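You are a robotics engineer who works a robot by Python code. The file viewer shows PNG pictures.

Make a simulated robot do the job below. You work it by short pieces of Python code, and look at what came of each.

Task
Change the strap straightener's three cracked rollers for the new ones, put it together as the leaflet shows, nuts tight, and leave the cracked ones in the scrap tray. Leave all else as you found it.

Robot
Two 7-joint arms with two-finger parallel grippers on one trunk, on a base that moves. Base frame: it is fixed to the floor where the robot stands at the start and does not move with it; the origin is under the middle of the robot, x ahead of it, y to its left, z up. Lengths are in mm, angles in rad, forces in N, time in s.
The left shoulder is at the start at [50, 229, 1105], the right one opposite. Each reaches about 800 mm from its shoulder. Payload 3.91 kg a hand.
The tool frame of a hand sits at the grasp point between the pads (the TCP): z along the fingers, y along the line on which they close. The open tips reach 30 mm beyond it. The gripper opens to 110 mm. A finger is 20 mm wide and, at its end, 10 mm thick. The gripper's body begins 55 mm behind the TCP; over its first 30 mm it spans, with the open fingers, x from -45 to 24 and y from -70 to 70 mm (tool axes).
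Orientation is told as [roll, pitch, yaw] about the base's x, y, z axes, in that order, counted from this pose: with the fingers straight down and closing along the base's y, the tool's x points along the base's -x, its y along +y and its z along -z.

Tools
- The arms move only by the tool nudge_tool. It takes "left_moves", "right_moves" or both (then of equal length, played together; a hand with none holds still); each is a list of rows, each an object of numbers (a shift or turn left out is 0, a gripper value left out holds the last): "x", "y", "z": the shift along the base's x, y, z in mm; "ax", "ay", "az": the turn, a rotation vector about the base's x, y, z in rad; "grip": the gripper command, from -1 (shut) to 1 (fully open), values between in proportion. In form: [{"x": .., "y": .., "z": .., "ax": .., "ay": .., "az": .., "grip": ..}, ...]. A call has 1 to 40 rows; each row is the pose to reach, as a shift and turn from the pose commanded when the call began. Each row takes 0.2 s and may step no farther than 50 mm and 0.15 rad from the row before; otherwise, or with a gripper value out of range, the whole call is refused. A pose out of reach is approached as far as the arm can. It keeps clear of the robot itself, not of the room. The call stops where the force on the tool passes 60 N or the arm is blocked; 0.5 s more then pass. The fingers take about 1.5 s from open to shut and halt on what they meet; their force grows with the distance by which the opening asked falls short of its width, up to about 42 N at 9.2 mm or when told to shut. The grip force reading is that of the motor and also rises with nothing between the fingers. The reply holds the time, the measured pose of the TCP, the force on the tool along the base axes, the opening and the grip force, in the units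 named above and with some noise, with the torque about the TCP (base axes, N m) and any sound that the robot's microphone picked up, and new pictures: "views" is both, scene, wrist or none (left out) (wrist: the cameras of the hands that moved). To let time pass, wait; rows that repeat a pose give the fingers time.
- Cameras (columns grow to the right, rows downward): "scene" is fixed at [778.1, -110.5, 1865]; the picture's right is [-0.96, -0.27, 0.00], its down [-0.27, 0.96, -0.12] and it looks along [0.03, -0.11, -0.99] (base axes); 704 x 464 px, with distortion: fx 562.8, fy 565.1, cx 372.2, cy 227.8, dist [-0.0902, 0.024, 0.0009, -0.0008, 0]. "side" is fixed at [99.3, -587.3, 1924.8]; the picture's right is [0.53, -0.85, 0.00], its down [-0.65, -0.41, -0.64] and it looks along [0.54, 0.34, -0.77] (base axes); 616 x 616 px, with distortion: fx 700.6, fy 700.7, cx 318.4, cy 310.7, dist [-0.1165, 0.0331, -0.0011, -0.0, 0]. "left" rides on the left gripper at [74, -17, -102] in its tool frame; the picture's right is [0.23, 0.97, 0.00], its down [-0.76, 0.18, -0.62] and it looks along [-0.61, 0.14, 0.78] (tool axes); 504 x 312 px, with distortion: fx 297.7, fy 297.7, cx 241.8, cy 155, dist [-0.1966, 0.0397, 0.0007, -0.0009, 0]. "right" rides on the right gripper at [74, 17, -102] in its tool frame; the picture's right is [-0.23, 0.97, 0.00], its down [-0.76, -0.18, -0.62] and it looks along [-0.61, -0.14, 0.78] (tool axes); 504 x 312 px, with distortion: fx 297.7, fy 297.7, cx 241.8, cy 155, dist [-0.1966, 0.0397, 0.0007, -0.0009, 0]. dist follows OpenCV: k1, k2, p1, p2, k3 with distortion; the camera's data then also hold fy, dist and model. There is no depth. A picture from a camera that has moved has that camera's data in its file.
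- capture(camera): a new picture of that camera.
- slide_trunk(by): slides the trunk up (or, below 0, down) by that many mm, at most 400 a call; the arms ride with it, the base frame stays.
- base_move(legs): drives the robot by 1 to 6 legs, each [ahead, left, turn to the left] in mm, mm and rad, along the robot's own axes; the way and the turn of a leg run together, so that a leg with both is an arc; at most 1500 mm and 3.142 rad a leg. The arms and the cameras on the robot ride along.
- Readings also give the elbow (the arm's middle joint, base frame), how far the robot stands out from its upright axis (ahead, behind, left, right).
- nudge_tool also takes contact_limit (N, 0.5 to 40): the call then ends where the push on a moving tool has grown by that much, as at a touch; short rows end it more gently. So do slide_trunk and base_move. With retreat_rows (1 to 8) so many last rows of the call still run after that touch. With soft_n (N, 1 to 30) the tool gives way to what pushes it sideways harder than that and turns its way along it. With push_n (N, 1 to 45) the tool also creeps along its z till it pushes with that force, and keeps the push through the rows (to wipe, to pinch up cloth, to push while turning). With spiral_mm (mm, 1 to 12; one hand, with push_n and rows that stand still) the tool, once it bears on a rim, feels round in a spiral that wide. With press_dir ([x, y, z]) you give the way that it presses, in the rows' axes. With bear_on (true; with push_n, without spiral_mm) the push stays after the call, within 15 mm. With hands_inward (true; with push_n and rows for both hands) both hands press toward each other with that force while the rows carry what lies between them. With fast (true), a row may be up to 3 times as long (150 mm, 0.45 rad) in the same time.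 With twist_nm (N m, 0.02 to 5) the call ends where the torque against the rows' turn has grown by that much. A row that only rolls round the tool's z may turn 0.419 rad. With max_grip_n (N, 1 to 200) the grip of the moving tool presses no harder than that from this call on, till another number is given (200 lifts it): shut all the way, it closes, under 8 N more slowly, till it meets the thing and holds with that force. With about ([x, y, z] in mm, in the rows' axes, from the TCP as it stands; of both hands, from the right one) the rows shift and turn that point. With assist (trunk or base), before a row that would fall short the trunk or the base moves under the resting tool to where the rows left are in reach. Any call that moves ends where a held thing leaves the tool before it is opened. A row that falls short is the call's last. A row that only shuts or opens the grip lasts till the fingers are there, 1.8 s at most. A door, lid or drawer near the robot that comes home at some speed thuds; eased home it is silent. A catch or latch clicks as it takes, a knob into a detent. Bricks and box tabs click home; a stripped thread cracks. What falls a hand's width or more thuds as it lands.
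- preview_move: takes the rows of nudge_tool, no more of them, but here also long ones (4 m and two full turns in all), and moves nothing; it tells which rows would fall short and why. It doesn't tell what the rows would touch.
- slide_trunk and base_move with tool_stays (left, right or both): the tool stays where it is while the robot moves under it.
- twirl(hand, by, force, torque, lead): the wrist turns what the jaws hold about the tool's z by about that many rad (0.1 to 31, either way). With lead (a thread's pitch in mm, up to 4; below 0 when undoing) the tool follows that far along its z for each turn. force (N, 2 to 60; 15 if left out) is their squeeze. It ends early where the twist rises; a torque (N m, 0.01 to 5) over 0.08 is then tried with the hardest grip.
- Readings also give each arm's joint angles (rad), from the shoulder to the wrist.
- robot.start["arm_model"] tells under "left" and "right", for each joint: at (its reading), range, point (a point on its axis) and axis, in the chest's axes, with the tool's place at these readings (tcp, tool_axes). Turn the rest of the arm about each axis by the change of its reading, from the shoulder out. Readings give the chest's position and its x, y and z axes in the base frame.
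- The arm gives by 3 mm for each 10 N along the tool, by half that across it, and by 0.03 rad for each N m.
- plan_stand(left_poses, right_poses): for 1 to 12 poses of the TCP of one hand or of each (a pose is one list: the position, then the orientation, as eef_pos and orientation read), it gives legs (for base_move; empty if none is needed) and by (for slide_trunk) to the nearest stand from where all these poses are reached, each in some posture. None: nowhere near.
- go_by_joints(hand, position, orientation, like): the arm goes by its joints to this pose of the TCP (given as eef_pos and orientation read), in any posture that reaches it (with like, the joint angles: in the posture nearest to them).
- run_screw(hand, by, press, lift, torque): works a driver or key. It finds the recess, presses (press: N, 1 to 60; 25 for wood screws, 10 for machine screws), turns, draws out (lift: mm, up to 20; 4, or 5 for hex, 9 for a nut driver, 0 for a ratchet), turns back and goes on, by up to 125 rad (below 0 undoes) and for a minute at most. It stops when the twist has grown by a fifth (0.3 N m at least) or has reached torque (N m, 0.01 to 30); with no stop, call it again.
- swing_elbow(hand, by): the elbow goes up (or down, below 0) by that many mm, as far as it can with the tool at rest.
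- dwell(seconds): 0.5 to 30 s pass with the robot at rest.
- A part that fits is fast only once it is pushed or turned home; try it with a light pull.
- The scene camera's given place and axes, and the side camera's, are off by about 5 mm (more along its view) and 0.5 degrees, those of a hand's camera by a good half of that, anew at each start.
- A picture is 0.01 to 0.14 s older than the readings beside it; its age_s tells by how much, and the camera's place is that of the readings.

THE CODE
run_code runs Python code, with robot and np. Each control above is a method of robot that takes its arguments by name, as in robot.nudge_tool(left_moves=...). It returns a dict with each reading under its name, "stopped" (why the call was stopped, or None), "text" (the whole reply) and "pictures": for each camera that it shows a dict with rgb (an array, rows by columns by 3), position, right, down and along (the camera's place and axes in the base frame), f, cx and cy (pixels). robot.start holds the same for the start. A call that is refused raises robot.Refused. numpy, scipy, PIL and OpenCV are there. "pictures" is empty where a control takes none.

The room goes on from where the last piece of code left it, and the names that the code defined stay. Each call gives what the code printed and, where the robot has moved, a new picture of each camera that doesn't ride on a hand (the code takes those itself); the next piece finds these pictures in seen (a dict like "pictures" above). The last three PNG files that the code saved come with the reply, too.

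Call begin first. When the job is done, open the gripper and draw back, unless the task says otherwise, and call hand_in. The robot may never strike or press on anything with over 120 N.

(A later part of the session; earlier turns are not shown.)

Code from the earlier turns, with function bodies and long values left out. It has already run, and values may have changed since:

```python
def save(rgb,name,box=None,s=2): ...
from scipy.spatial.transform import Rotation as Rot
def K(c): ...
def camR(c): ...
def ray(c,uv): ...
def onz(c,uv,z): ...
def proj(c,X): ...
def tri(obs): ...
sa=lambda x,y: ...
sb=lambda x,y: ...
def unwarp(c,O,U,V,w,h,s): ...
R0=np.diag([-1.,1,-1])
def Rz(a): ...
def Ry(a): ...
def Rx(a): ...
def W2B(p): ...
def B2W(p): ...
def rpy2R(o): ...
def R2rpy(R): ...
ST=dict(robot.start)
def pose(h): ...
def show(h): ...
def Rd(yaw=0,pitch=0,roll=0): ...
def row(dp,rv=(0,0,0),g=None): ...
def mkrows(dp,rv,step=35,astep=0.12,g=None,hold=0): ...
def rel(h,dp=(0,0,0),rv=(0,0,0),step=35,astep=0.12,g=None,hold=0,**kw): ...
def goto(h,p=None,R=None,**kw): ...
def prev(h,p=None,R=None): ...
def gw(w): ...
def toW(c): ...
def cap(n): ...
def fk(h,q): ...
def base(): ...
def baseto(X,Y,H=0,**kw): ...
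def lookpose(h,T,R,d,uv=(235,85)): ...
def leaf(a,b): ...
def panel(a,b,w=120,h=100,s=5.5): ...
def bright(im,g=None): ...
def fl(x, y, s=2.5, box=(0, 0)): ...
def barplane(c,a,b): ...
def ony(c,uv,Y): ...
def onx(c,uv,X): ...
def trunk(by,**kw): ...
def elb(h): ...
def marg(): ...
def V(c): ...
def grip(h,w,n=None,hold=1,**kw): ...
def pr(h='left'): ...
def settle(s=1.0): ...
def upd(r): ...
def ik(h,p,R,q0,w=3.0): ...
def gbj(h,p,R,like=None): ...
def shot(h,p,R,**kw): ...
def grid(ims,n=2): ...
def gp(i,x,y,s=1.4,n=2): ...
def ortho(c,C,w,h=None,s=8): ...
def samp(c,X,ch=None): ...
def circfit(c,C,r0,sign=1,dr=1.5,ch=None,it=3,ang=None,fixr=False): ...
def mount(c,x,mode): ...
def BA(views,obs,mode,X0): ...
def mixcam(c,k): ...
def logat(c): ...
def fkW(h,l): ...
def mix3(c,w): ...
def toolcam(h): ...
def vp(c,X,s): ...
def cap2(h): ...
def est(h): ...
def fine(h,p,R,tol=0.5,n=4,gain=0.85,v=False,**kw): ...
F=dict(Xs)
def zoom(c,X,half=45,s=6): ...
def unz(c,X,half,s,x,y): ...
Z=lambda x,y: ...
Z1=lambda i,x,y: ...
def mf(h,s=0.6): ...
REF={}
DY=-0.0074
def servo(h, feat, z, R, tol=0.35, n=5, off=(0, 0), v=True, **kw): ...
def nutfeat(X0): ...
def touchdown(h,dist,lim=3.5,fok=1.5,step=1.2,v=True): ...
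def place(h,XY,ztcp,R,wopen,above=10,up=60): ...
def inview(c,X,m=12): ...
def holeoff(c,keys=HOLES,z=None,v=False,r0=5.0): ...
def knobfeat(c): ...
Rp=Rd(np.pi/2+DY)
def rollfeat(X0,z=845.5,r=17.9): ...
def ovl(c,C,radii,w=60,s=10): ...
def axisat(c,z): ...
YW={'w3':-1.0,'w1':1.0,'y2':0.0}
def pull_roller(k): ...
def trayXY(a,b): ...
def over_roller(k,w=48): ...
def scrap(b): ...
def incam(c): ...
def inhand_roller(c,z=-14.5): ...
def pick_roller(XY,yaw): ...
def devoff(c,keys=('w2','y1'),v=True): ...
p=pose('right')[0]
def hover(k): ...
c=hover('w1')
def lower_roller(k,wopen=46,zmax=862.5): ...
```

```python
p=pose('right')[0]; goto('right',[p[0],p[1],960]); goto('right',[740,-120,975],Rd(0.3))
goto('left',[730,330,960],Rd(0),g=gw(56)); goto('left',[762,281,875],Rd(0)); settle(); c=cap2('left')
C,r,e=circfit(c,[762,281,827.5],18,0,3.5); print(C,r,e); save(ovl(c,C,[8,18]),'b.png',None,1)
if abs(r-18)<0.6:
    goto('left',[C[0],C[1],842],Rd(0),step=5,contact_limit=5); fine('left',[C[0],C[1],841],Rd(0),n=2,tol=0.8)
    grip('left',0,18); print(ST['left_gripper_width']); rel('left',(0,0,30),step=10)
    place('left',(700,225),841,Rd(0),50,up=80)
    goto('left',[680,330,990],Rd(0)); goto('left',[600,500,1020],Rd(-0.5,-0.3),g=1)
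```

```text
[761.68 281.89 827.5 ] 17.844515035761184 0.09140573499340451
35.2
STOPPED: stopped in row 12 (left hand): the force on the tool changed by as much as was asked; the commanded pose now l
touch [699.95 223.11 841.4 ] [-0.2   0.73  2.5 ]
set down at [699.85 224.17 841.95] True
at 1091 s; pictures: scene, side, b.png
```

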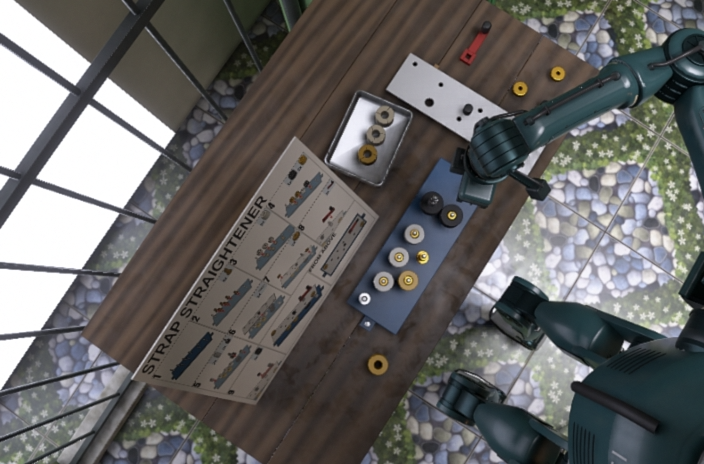

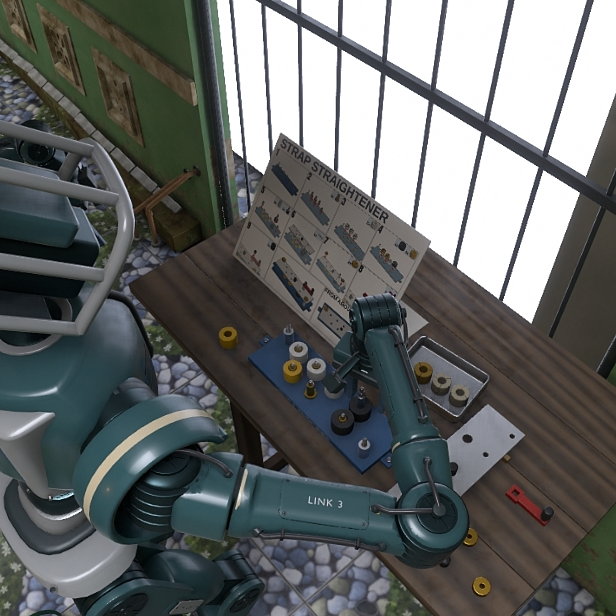

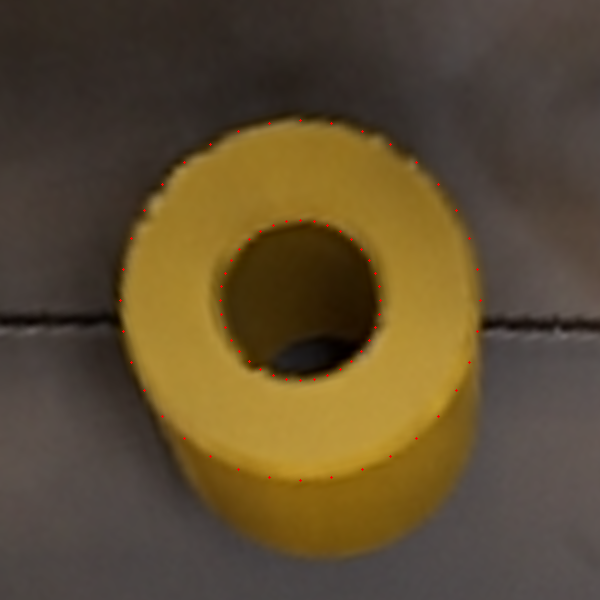

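```python
goto('right',[730,100,960],Rd(0.7),g=gw(52)); goto('right',[700,224.5,910],Rd(0.8))
c=pick_roller([700,224.5],0.8)
YW['y2']=DY
c=hover('y2'); save(ovl(c,[F['y2'][0],F['y2'][1],819],[11],40,14),'a.png',None,1)
```

```text
err [ 0.01 -0.41  0.18] [-1.54  0.03 -5.33]
  err [ 0.29 -0.2  -0.26] [-1.74  0.91  3.6 ]
  err [ 0.27 -0.3  -0.26] [-1.75  0.96  3.56]
  err [-0.4   0.61 -0.4 ] [ 2.11 -4.51 -5.5 ]
  err [ 0.27 -0.29 -0.31] [-3.43  0.96  3.01]
[698.4  226.39 842.31]
[ 0.29 -0.17 -0.22] 34.5
in hand [-0.07  0.07 17.88 -0.27  0.07  7.94]
[735.    15.14 899.47]
    w2 [0.67 1.22] 17.83 0.19
    y1 [-0.83  0.26] 17.96 0.06
[-0.08  0.74]
at 1118 s; pictures: scene, side, b.png, a.png
```

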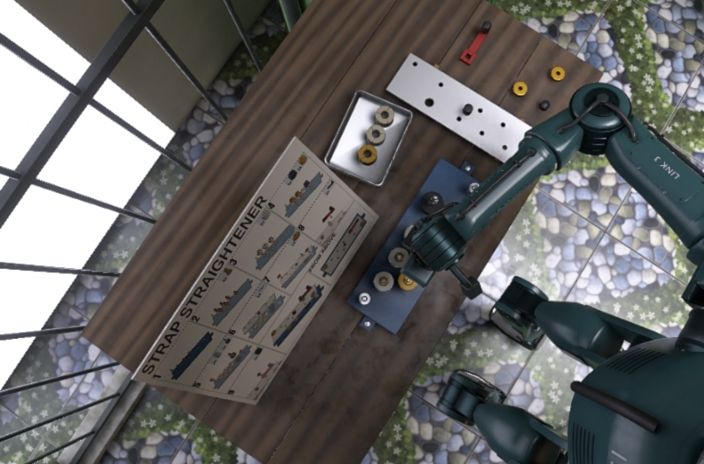

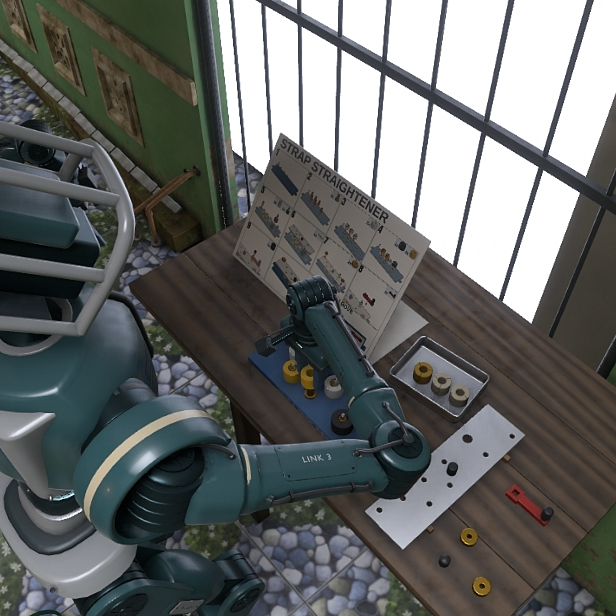

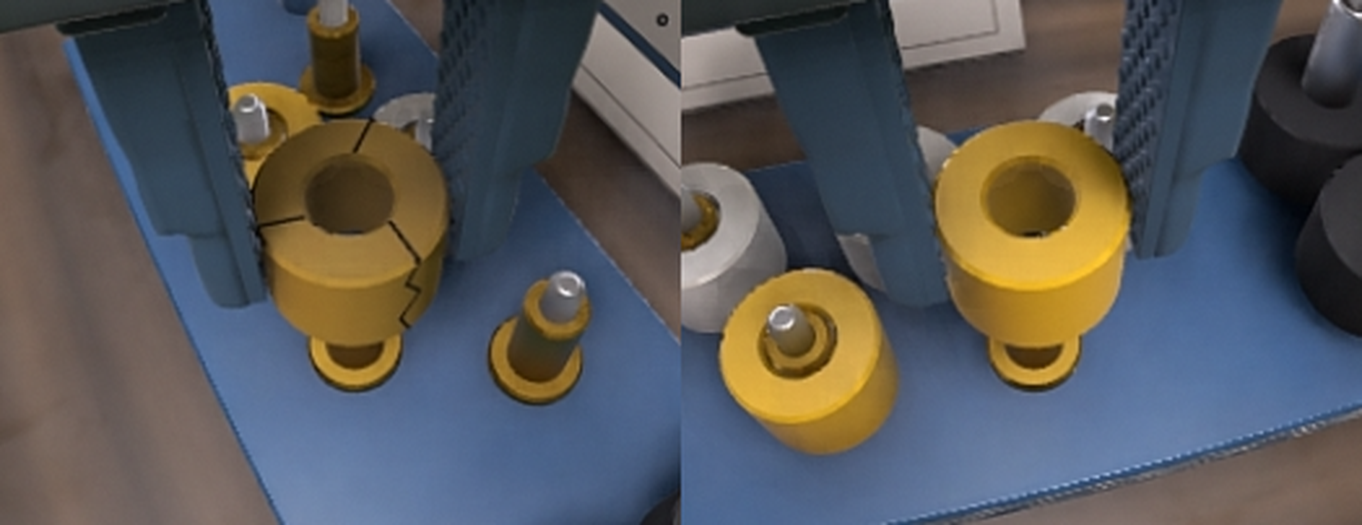

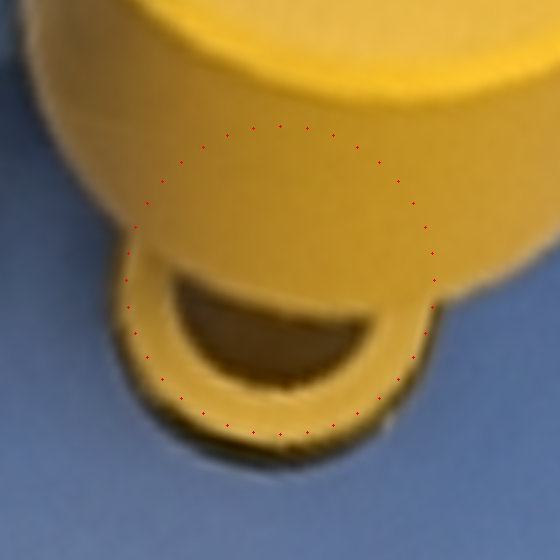

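```python
print(lower_roller('y2',wopen=41))
if ST['right_gripper_width']>39:
    p=pose('right')[0]; goto('right',[p[0],p[1],930]); goto('right',[755,35,925],Rd(0),g=1); settle(); c=cap2('right'); save(V(c),'b.png',None,2.6)
    for k in('w1','w2','w3','y1','y2'): print(k,circfit(c,[F[k][0],F[k][1],845.5],17.9,0,2))
```

```text
[734.38  16.   889.88]
STOPPED: stopped in row 22 (right hand): the force on the tool changed by as much as was asked; the commanded pose now 
touch [736.52  13.75 859.7 ] [-0.43 -0.23  3.14]
True [735.    15.14 860.24]
[0.29 0.18 0.18] 40.7
True
w1 (array([771.28,  93.67, 845.5 ]), np.float64(17.910236307315554), np.float64(0.08119878537588882))
w2 (array([771.4 ,  41.69, 845.5 ]), np.float64(17.968821581908482), np.float64(0.08177691458730138))
w3 (array([770.19,  -9.56, 845.5 ]), np.float64(17.960498351848845), np.float64(0.07387380063021094))
y1 (array([734.56,  67.85, 845.5 ]), np.float64(17.834466460824196), np.float64(0.0766121409493449))
y2 (array([733.78,  15.91, 845.5 ]), np.float64(17.860247953472225), np.float64(0.07722023968690618))
at 1137 s; pictures: scene, side, a.png, b.png
```

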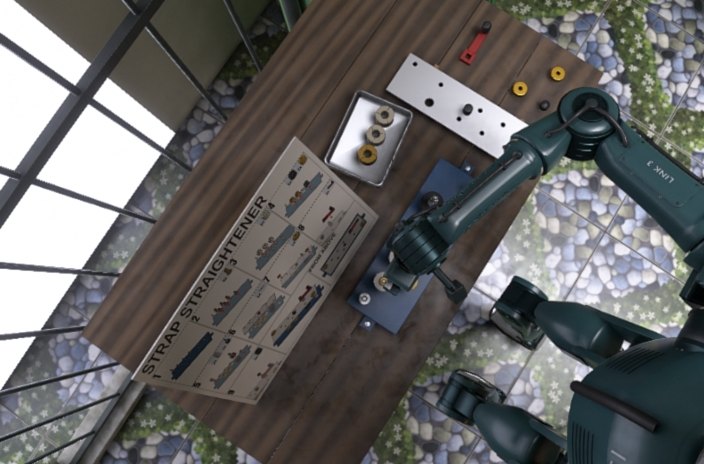

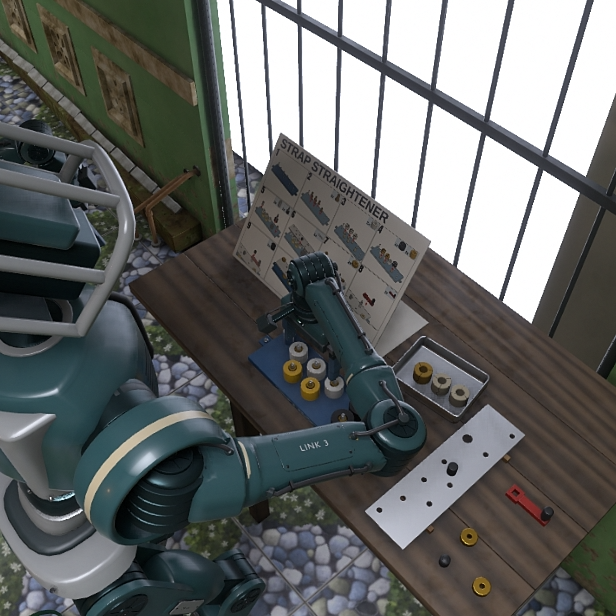

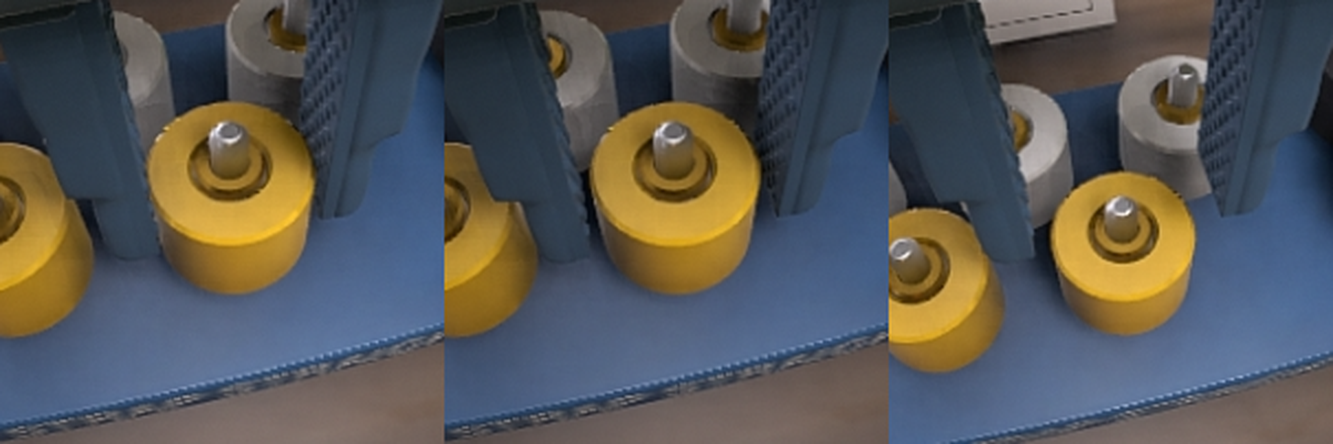

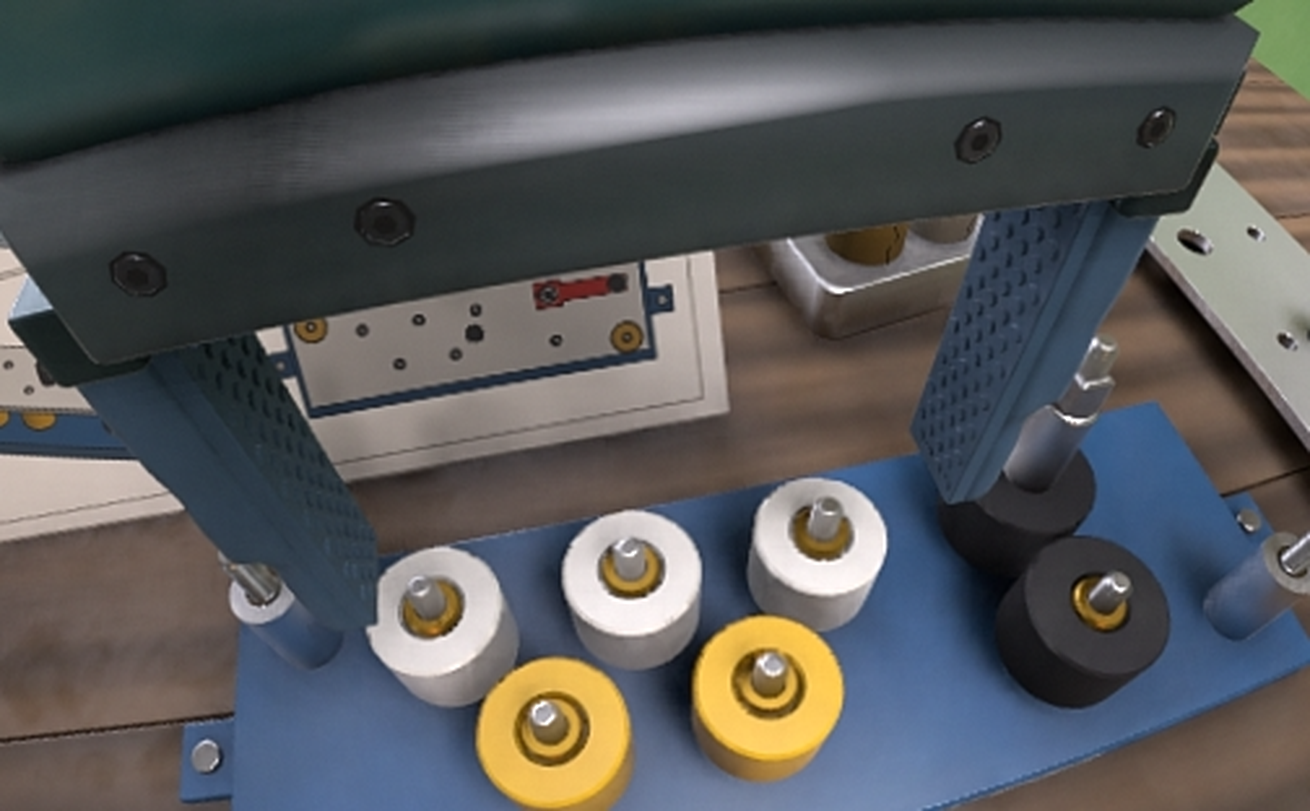

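```python
SS=[]
for p,y in [([765,-70,945],0),([765,-85,945],1.3),([765,-85,945],-1.2)]:
    p0=pose('right')[0]; goto('right',[p0[0],p0[1],945]); goto('right',p,Rd(y)); settle(); SS.append(cap2('right'))
save(grid([ovl(c,[774.6,-76.7,901],[2.5],30,14) for c in SS]+[ovl(c,[774.6,-76.7,890],[5,7],30,14) for c in SS],3),'a.png',None,1)
goto('right',[800,-220,950],Rd(0.8),g=gw(36)); goto('right',[812.7,-270.5,880],Rp); settle(); cP=cap2('right'); save(V(cP),'b.png',None,2)
K0=np.array([750.6,-5.8]); ALLH=['w1','w2','y1','y2','bk']
def platefit(c,K,yaw,z,keys=ALLH,v=False):
    # K: knob XY, yaw: turn of the plate from its place on the device
    for it in range(2):
        A=[];B=[]
        for k in keys:
            l=F[k][:2]-K0; X=np.r_[K+Rz(yaw)[:2,:2]@l,z]
            if not inview(c,X): continue
            C,r,e=circfit(c,X,5.0,1,1.8)
            if v and it: print('   ',k,C[:2]-X[:2],round(r,2),round(e,2))
            if abs(r-5)<0.35 and e<0.15: A.append(l);B.append(C[:2])
        A=np.array(A);B=np.array(B);a=A-A.mean(0);b=B-B.mean(0)
        yaw=np.arctan2((a[:,0]*b[:,1]-a[:,1]*b[:,0]).sum(),(a*b).sum()); sc=np.sqrt((b**2).sum()/(a**2).sum())
        K=B.mean(0)-Rz(yaw)[:2,:2]@A.mean(0)
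    return K,yaw,sc,len(A)
print(platefit(cP,np.array([812.7,-270.5]),np.pi/2,819,v=True))
print('ref in hand',platefit(incam(REF['plate']),np.zeros(2),0.01,-31,v=True))
```

```text
w1 [-0.25  0.1 ] 5.05 0.07
    w2 [-0.06  0.07] 5.02 0.08
    y1 [-0.31 -0.07] 5.09 0.07
    y2 [0.03 0.  ] 5.06 0.07
    bk [ 0.59 -0.09] 4.98 0.07
(array([ 812.3 , -270.46]), np.float64(1.5799910080478448), np.float64(1.00520906850986), 5)
    w1 [0.06 0.33] 5.05 0.07
    w2 [0.14 0.06] 5.13 0.07
    y1 [-0.1   0.26] 5.06 0.03
    y2 [ 0.03 -0.07] 5.03 0.08
    bk [-0.13 -0.57] 5.06 0.07
ref in hand (array([-0.02,  0.12]), np.float64(0.010976019207748006), np.float64(1.0053194702577934), 5)
at 1157 s; pictures: scene, side, a.png, b.png
```

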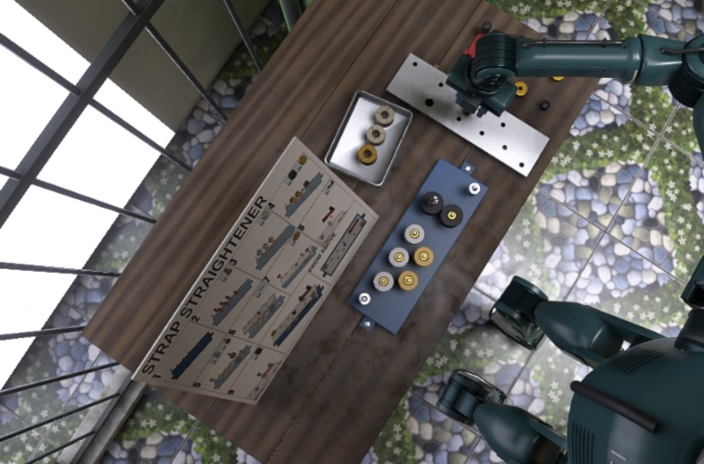

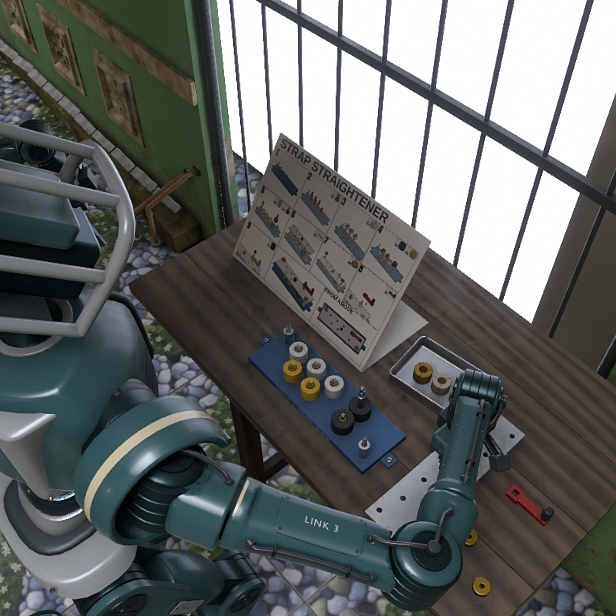

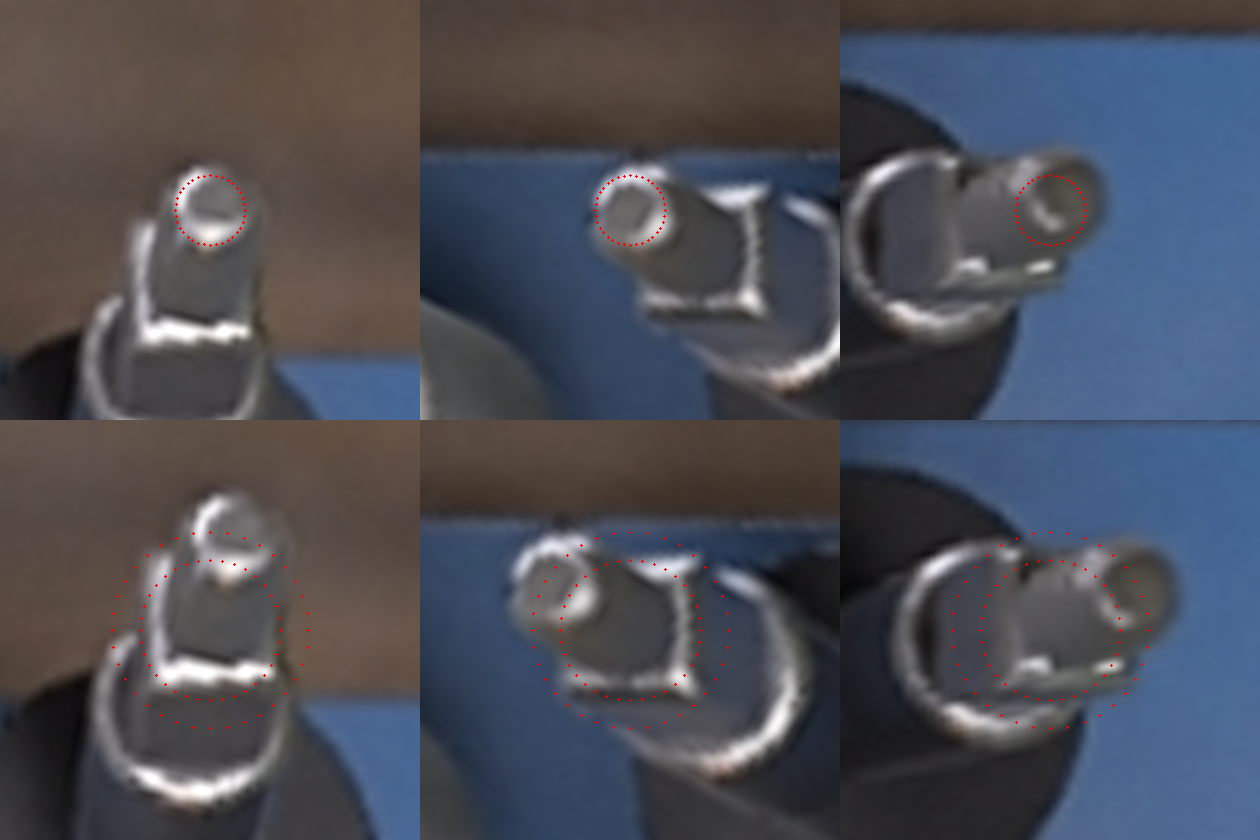

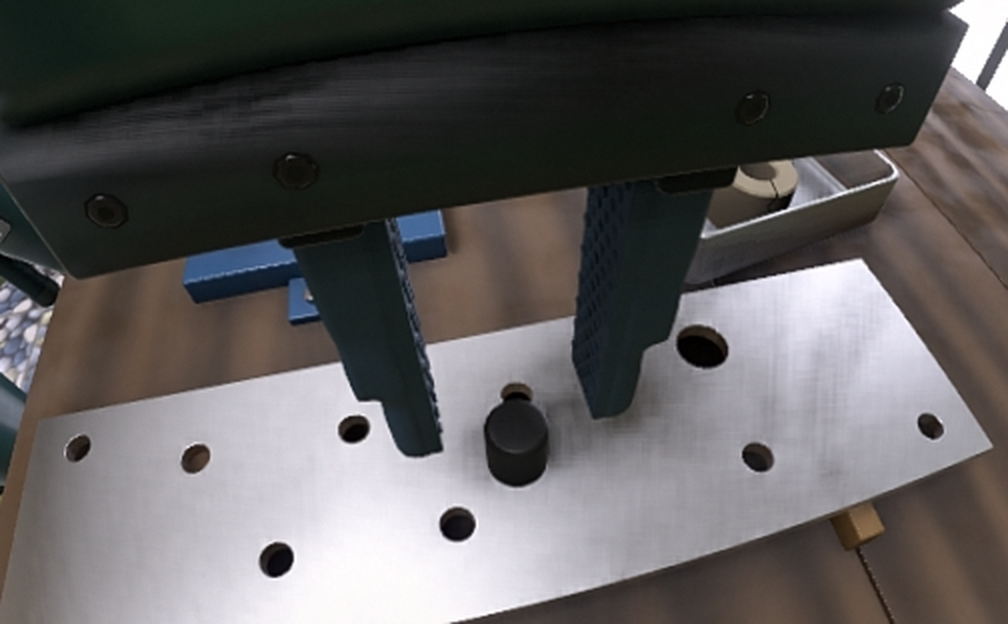

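```python
Rq=Rd(1.569)
goto('right',[812.3,-270.5,851],Rq,step=5,contact_limit=5)
c=servo('right',lambda c:platefit(c,np.array([812.3,-270.5]),1.58,819)[0],850.2,Rq,tol=0.35); print(c['tcp3'])
grip('right',0,200); print(mf('right'),ST['right_gripper_width'])
rel('right',(0,0,12),step=2); print(mf('right'),B2W(ST['right_moment']))
c=cap2('right'); print('in hand',platefit(incam(c),np.zeros(2),0.01,-31,v=True))
rel('right',(0,0,100),step=12)
goto('right',[770,-270,965],Rd(DY),step=20,astep=0.07); settle(); c=cap2('right'); print('in hand',platefit(incam(c),np.zeros(2),0.01,-31,v=True)); show('right')
save(V(c),'a.png',None,2)
```

```text
err [-1.58 -1.09 -0.31] [-1.76  3.62 -0.34]
  err [-0.58  1.05 -0.71] [ 3.12 -3.64 -0.6 ]
  err [ 0.   -0.03  0.56] [ 2.8  -4.14 -0.71]
[ 812.62 -270.33  849.64]
[ 0.57 -0.29  0.21] 17.0
[ 0.1  -0.14 -4.71] [ 0.   -0.04 -0.02]
    w1 [0.2  0.73] 5.04 0.08
    w2 [ 0.17 -0.01] 5.03 0.07
    y1 [-0.12  0.39] 5.09 0.07
    y2 [-0.06 -0.18] 5.05 0.07
    bk [-0.18 -0.93] 5.01 0.07
in hand (array([0.23, 0.23]), np.float64(0.00931196155251574), np.float64(1.0094124347967377), 5)
    w1 [0.2  0.65] 5.02 0.08
    w2 [0.19 0.05] 5.01 0.08
    y1 [-0.13  0.35] 5.04 0.07
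    y2 [-0.07 -0.17] 5.03 0.07
    bk [-0.18 -0.89] 5.04 0.07
in hand (array([0.17, 0.35]), np.float64(0.0076451718207637175), np.float64(1.0088586960414152), 5)
right W [ 770.68 -269.04  964.8 ] rpy [0.004, 0.001, -0.006] F [-1.09  0.82 -4.8 ] M [-0.02  0.06  0.01] w 17.0 gf 42.4 q [ 1.24  1.14 -1.26  1.76  1.45 -1.6   0.61] t 1173.5
at 1173 s; pictures: scene, side, a.png
```

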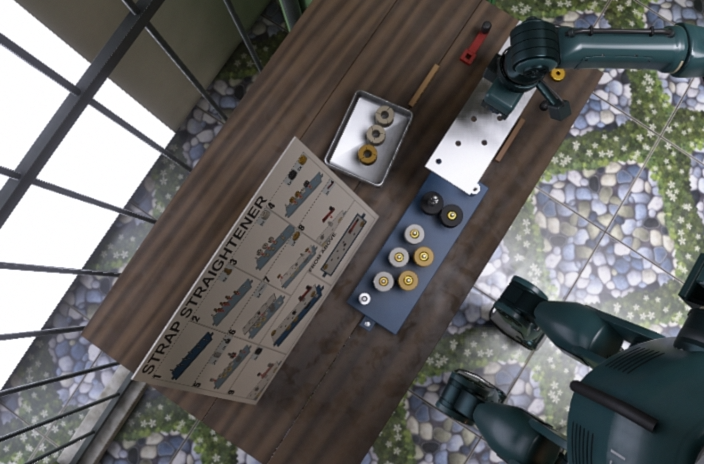

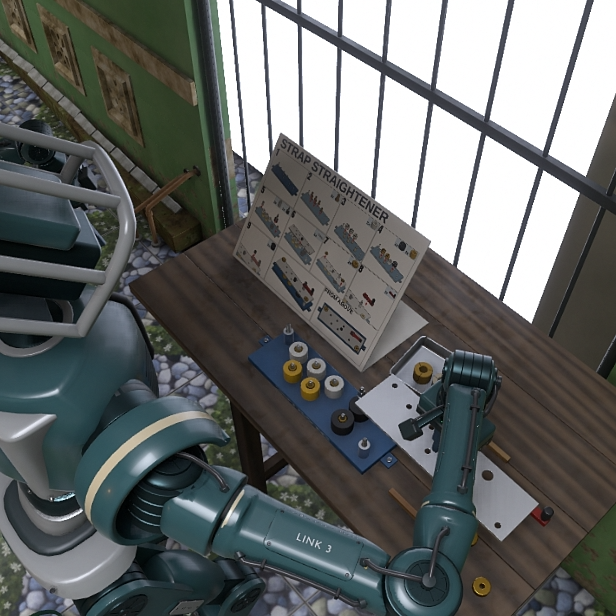

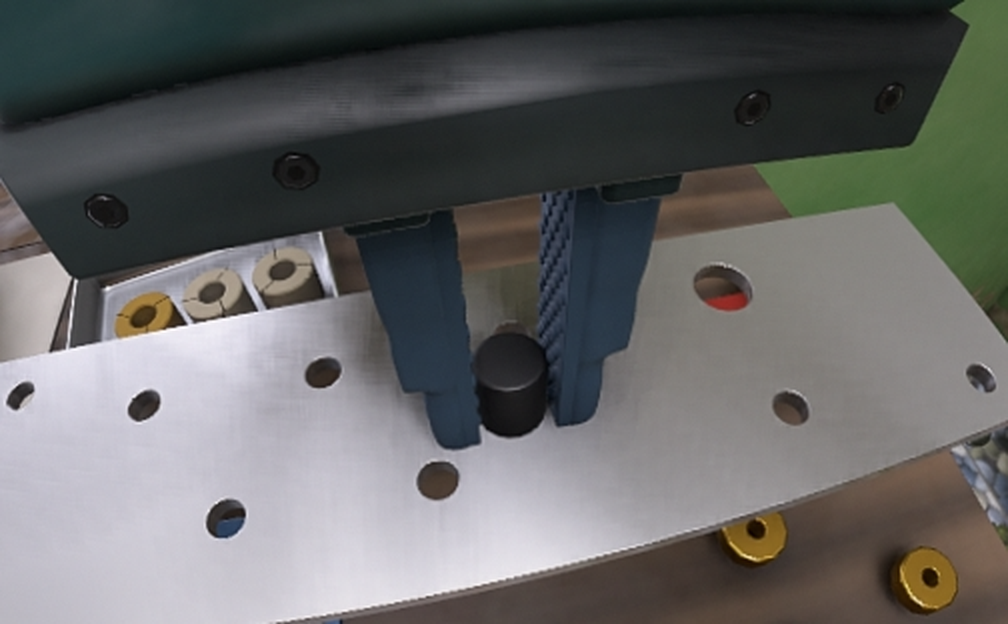

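```python
Rq=Rd(-0.0076); TP=np.array([750.5,-6.0])
goto('right',[TP[0],TP[1],962],Rq,step=20); 
RL=Rd(-0.85,-0.75); pL=lookpose('left',[760,90,860],RL,265); print(pL); prev('left',pL+[0,20,0],RL)
goto('right',[TP[0],TP[1],944],Rq,step=5); print(fine('right',[TP[0],TP[1],943.5],Rq,tol=0.4)[0])
c=cap2('right')
r=rel('right',(0,0,-15),step=2,contact_limit=3); print(fine('right',[TP[0],TP[1],928],Rq,tol=0.4,contact_limit=4),mf('right')); c2=cap2('right')
save(grid([V(x)[100:200,310:410] for x in(REF['plate_up'][5],c,REF['plate_up'][3],c2)],4),'a.png',None,3.4)
save(np.vstack([V(REF['plate_up'][3]),V(c2)]),'b.png',None,2)
```

```text
[677.98 179.88 934.84]
every row is in reach
[750.67  -5.98 943.49]
(array([750.27,  -6.52, 926.96]), array([[-1.  ,  0.01, -0.  ],
       [ 0.01,  1.  , -0.  ],
       [ 0.  , -0.  , -1.  ]])) [-0.05 -0.16 -4.57]
at 1189 s; pictures: scene, side, a.png, b.png
```

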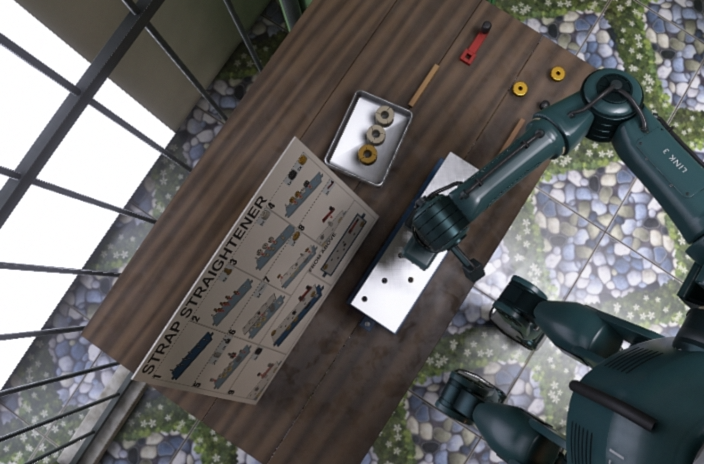

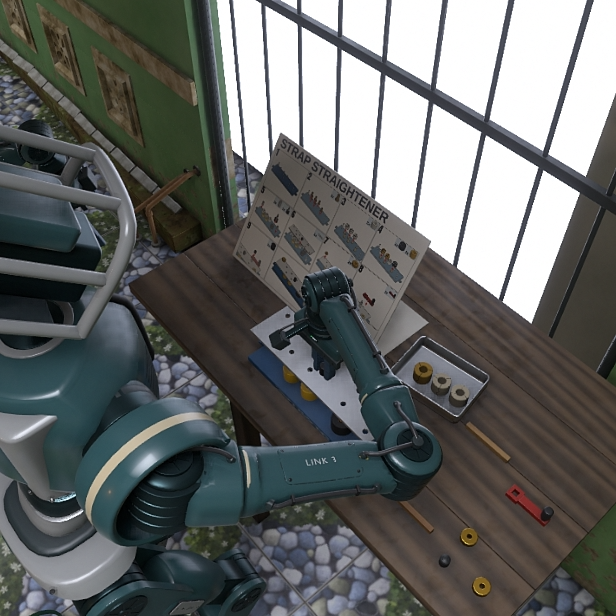

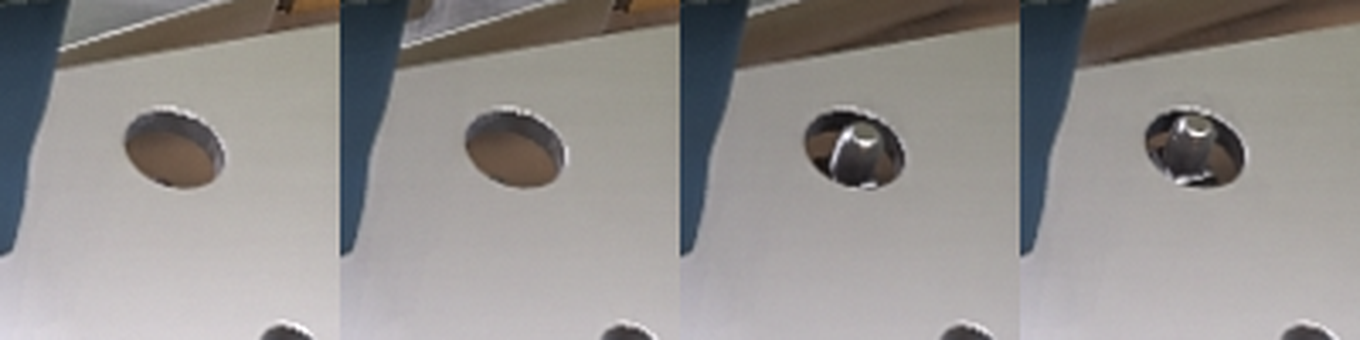

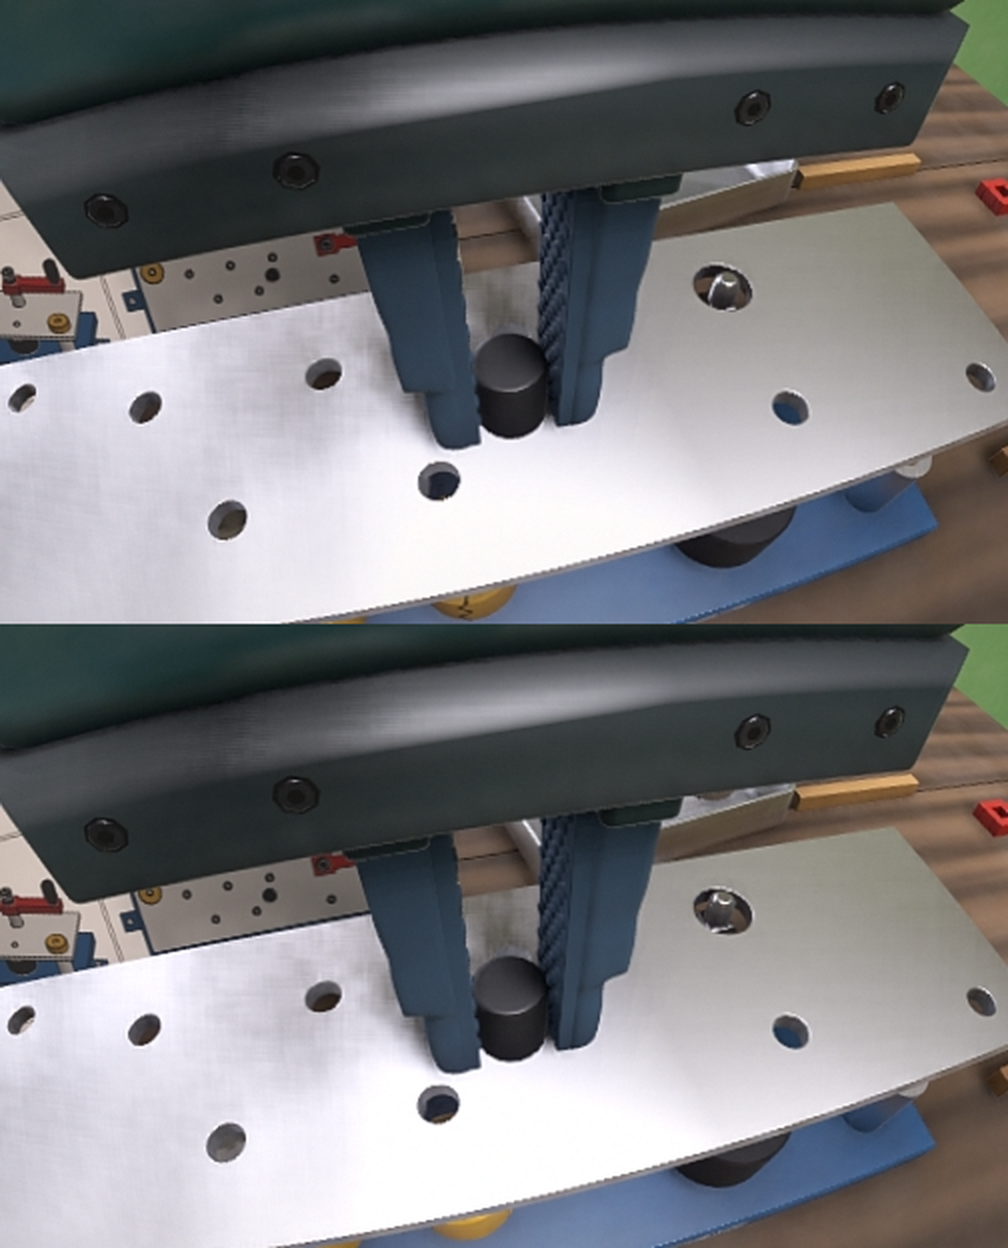

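```python
def shafthole(c,zrel=-30.5):
    ci=incam(c); C,r,e=circfit(ci,[24.5,-70.9,zrel],8.0,1,1.5)
    return c['tcp3']+c['R3']@R0@C,r,e
def tiptop(c,uv): return onz(c,uv,901)
print('now',tiptop(c2,fl(1199-1020,127,3.4,(310,100))),shafthole(c2))
cr=REF['plate_up'][3]; print('ref',tiptop(cr,fl(865-680,133,3.4,(310,100))),shafthole(cr,-31))
goto('left',pL+[0,90,50],RL); goto('left',pL+[0,20,0],RL); settle(); cL=cap2('left'); save(V(cL),'b.png',None,2.6)
c=cap2('right'); h=shafthole(c)[0]; print(c['tcp3'],R2rpy(c['R3'])*1000,h)
save(ovl(c,[h[0],h[1],901],[2.5,7],30,16),'a.png',None,1)
```

```text
now [774.7  -77.78 901.  ] (array([773.75, -77.72, 896.53]), np.float64(9.01585676063165), np.float64(0.08296045278527642))
ref [775.51 -78.18 901.  ] (array([775.89, -77.44, 896.66]), np.float64(9.044964806283968), np.float64(0.06697201059931207))
[749.99  -6.32 928.07] [ -0.66   1.05 -11.26] [773.53 -77.52 897.59]
at 1193 s; pictures: scene, side, b.png, a.png
```

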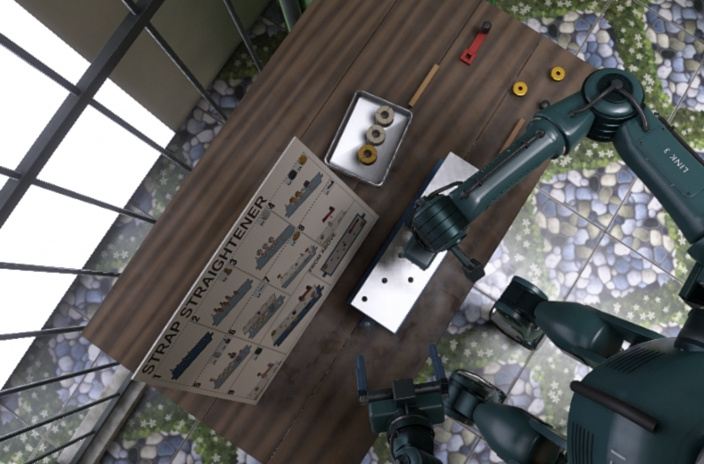

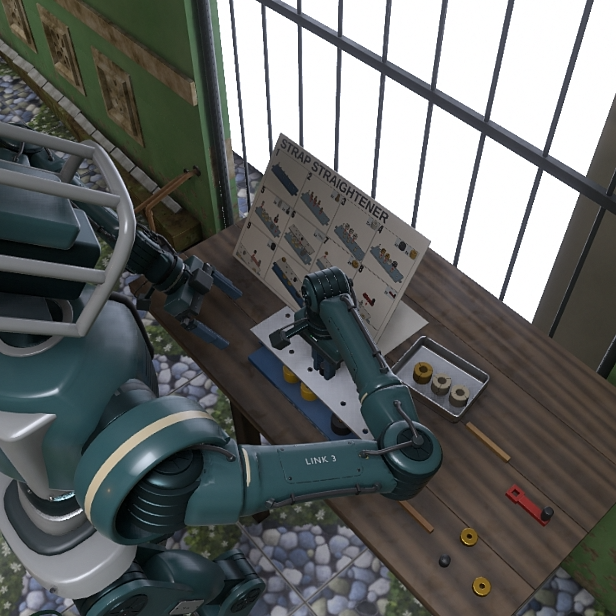

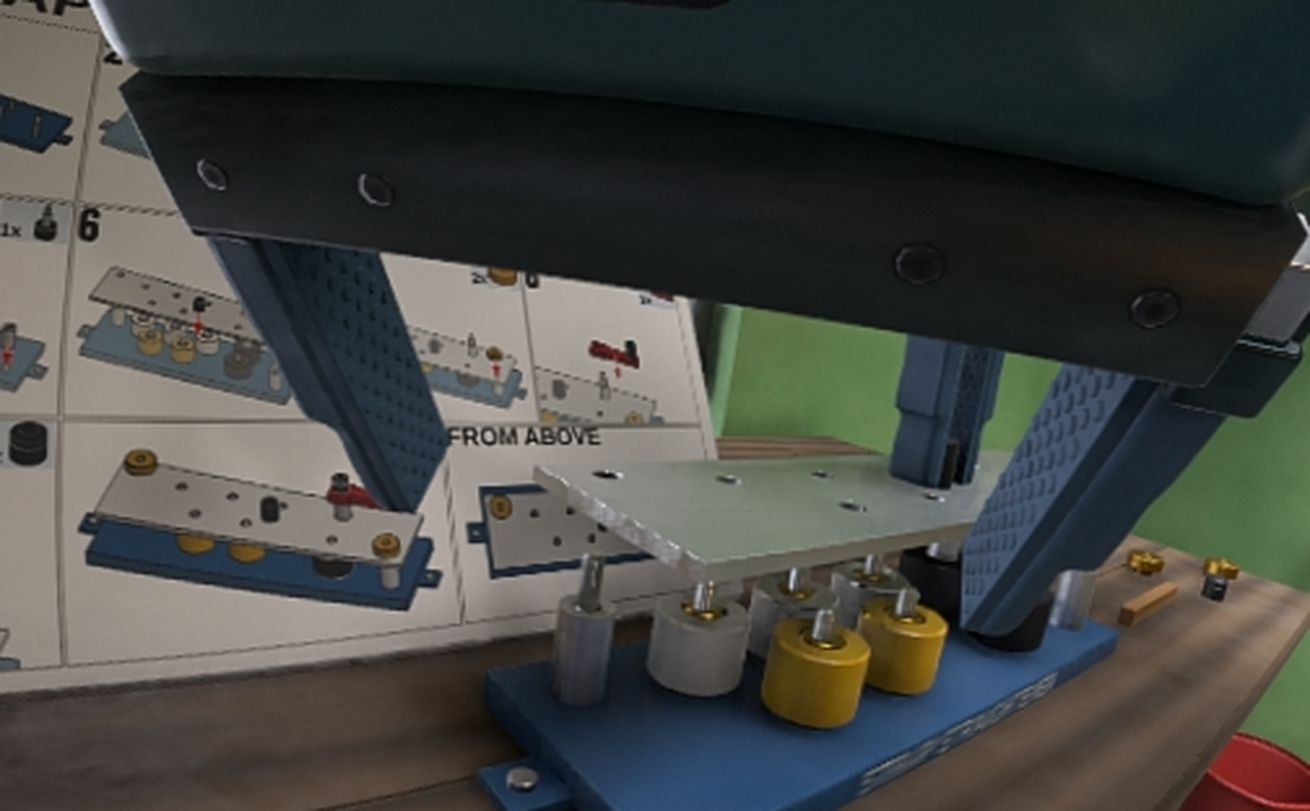

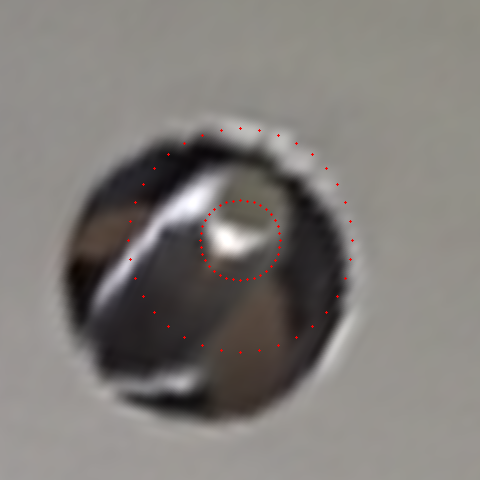

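```python
def fine2(h,p,R,tol=0.4,atol=0.003,n=5,**kw):
    p=np.array(p,float)
    for i in range(n+1):
        settle(0.7); pe,Re=est(h); dp=p-pe; rv=Rot.from_matrix(R@Re.T).as_rotvec()
        if (np.linalg.norm(dp[:2])<tol and abs(dp[2])<1.2 and abs(rv[2])<atol and np.linalg.norm(rv[:2])<0.007) or i==n: break
        rel(h,dp*0.7,rv*0.6,**kw)
    print('  at',pe,'ang err',rv*1000,'F',B2W(ST[h+'_mean force']),'M',B2W(ST[h+'_moment'])); return pe,Re
TP=np.array([750.8,-5.9])
fine2('right',[TP[0],TP[1],922],Rq,contact_limit=4)
r=rel('right',(0,0,-13),step=1.5,contact_limit=3); print(mf('right'))
fine2('right',[TP[0],TP[1],909],Rq,contact_limit=4); c=cap2('right'); cL=cap2('left')
print('in hand',platefit(incam(c),np.zeros(2),0.01,-30.5))
save(np.vstack([V(c),V(cL)]),'b.png',None,2)
```

```text
at [750.69  -6.51 922.25] ang err [-1.39  2.94 -4.16] F [ 0.28 -0.29 -4.72] M [-0.02  0.02  0.  ]
[-0.1   0.42 -4.93]
  at [749.99  -5.14 909.21] ang err [ 1.99 -3.81 -0.62] F [-0.26 -0.27 -4.65] M [0.02 0.04 0.04]
in hand (array([-0.05,  0.15]), np.float64(0.009154801339114702), np.float64(1.0048957995697607), 5)
at 1209 s; pictures: scene, side, b.png
```

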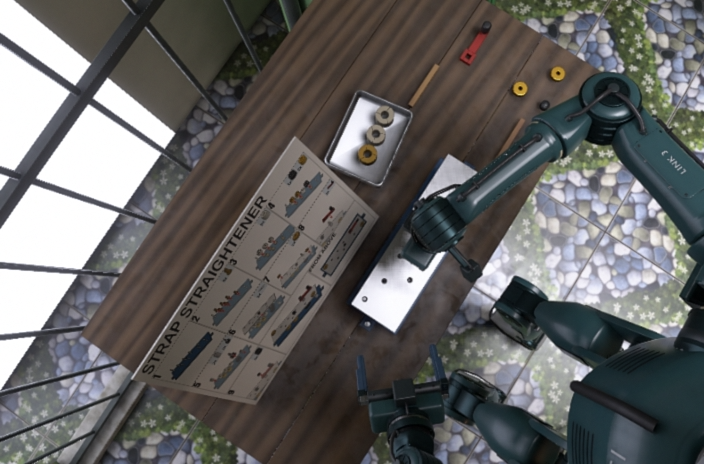

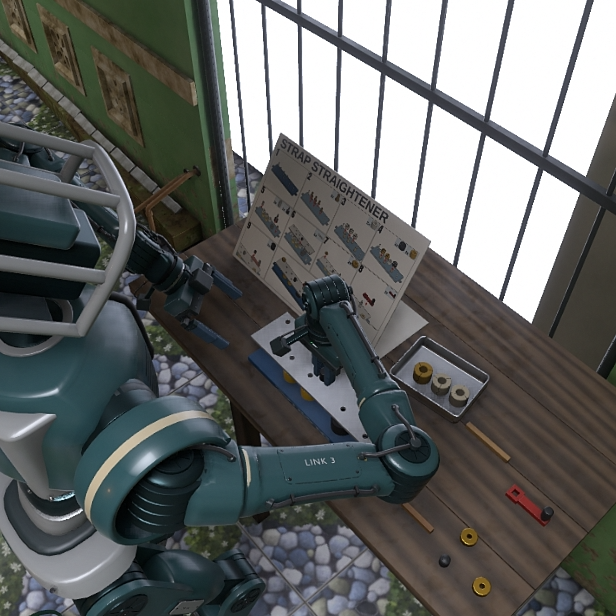

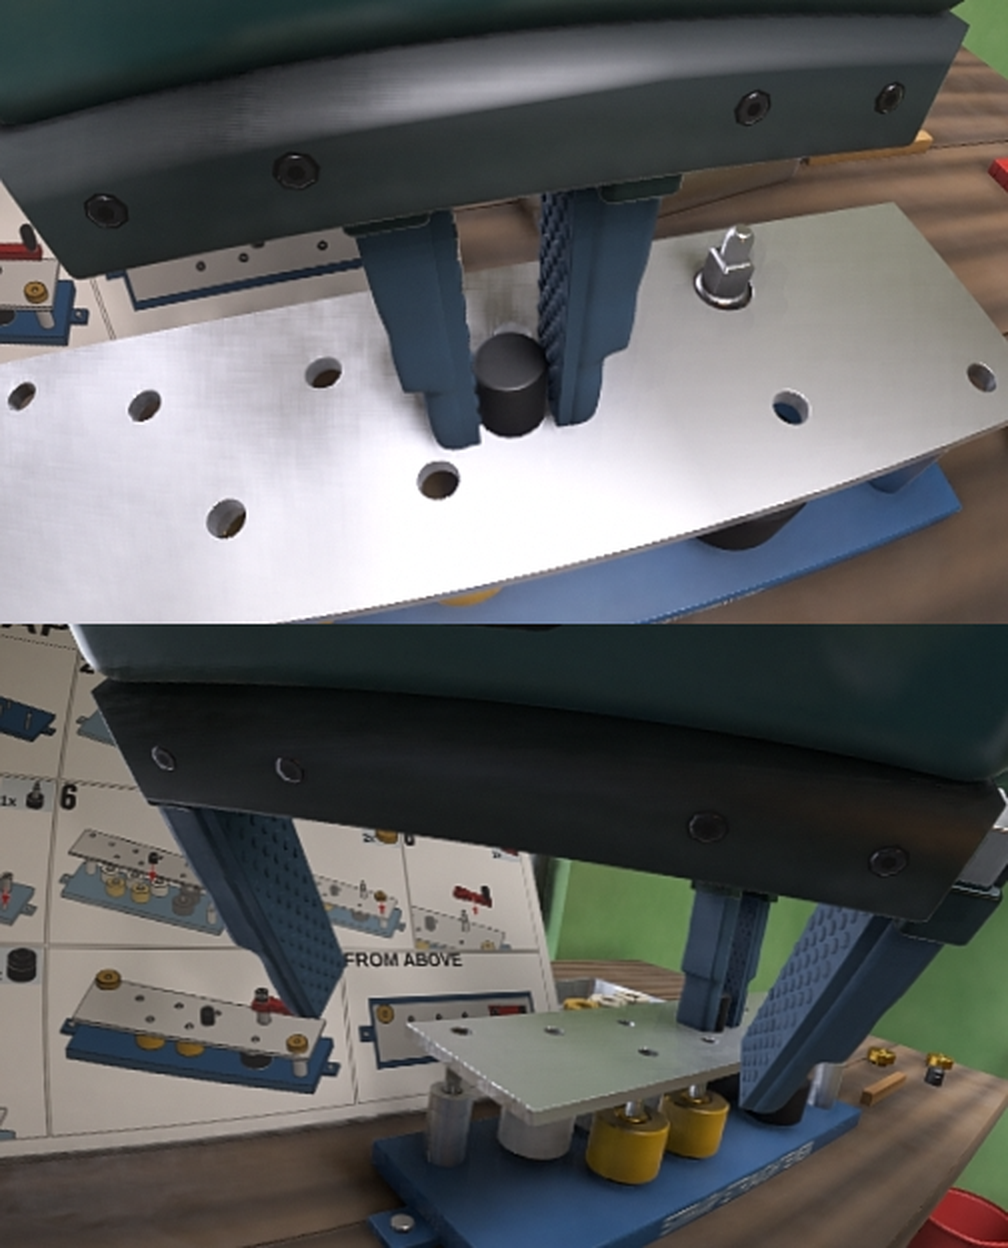

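```python
rel('right',(0.4,-0.4,0))
for i in range(5):
    r=rel('right',(0,0,-5),step=1,contact_limit=3); f=mf('right'); c=cap2('right'); print(c['tcp3'],f,B2W(ST['right_moment']))
    if f[2]>-2.5 or c['tcp3'][2]<886.5: break
cL=cap2('left'); save(np.vstack([V(c),V(cL)]),'b.png',None,2)
```

```text
[751.61  -6.11 904.71] [ 0.02  0.11 -4.28] [ 0.02  0.01 -0.02]
[751.13  -6.17 898.48] [ 0.15  0.17 -4.47] [-0.02  0.02  0.03]
[751.55  -6.96 893.83] [-0.12  0.28 -4.19] [-0.02  0.01 -0.01]
[751.85  -7.05 888.53] [-0.15  0.66 -4.77] [ 0.02 -0.   -0.01]
STOPPED: stopped in row 5 (right hand): the force on the tool changed by as much as was asked; the commanded pose now l
[751.58  -6.43 885.9 ] [-0.41  0.35 -2.79] [ 0.04 -0.07 -0.02]
at 1220 s; pictures: scene, side, b.png
```

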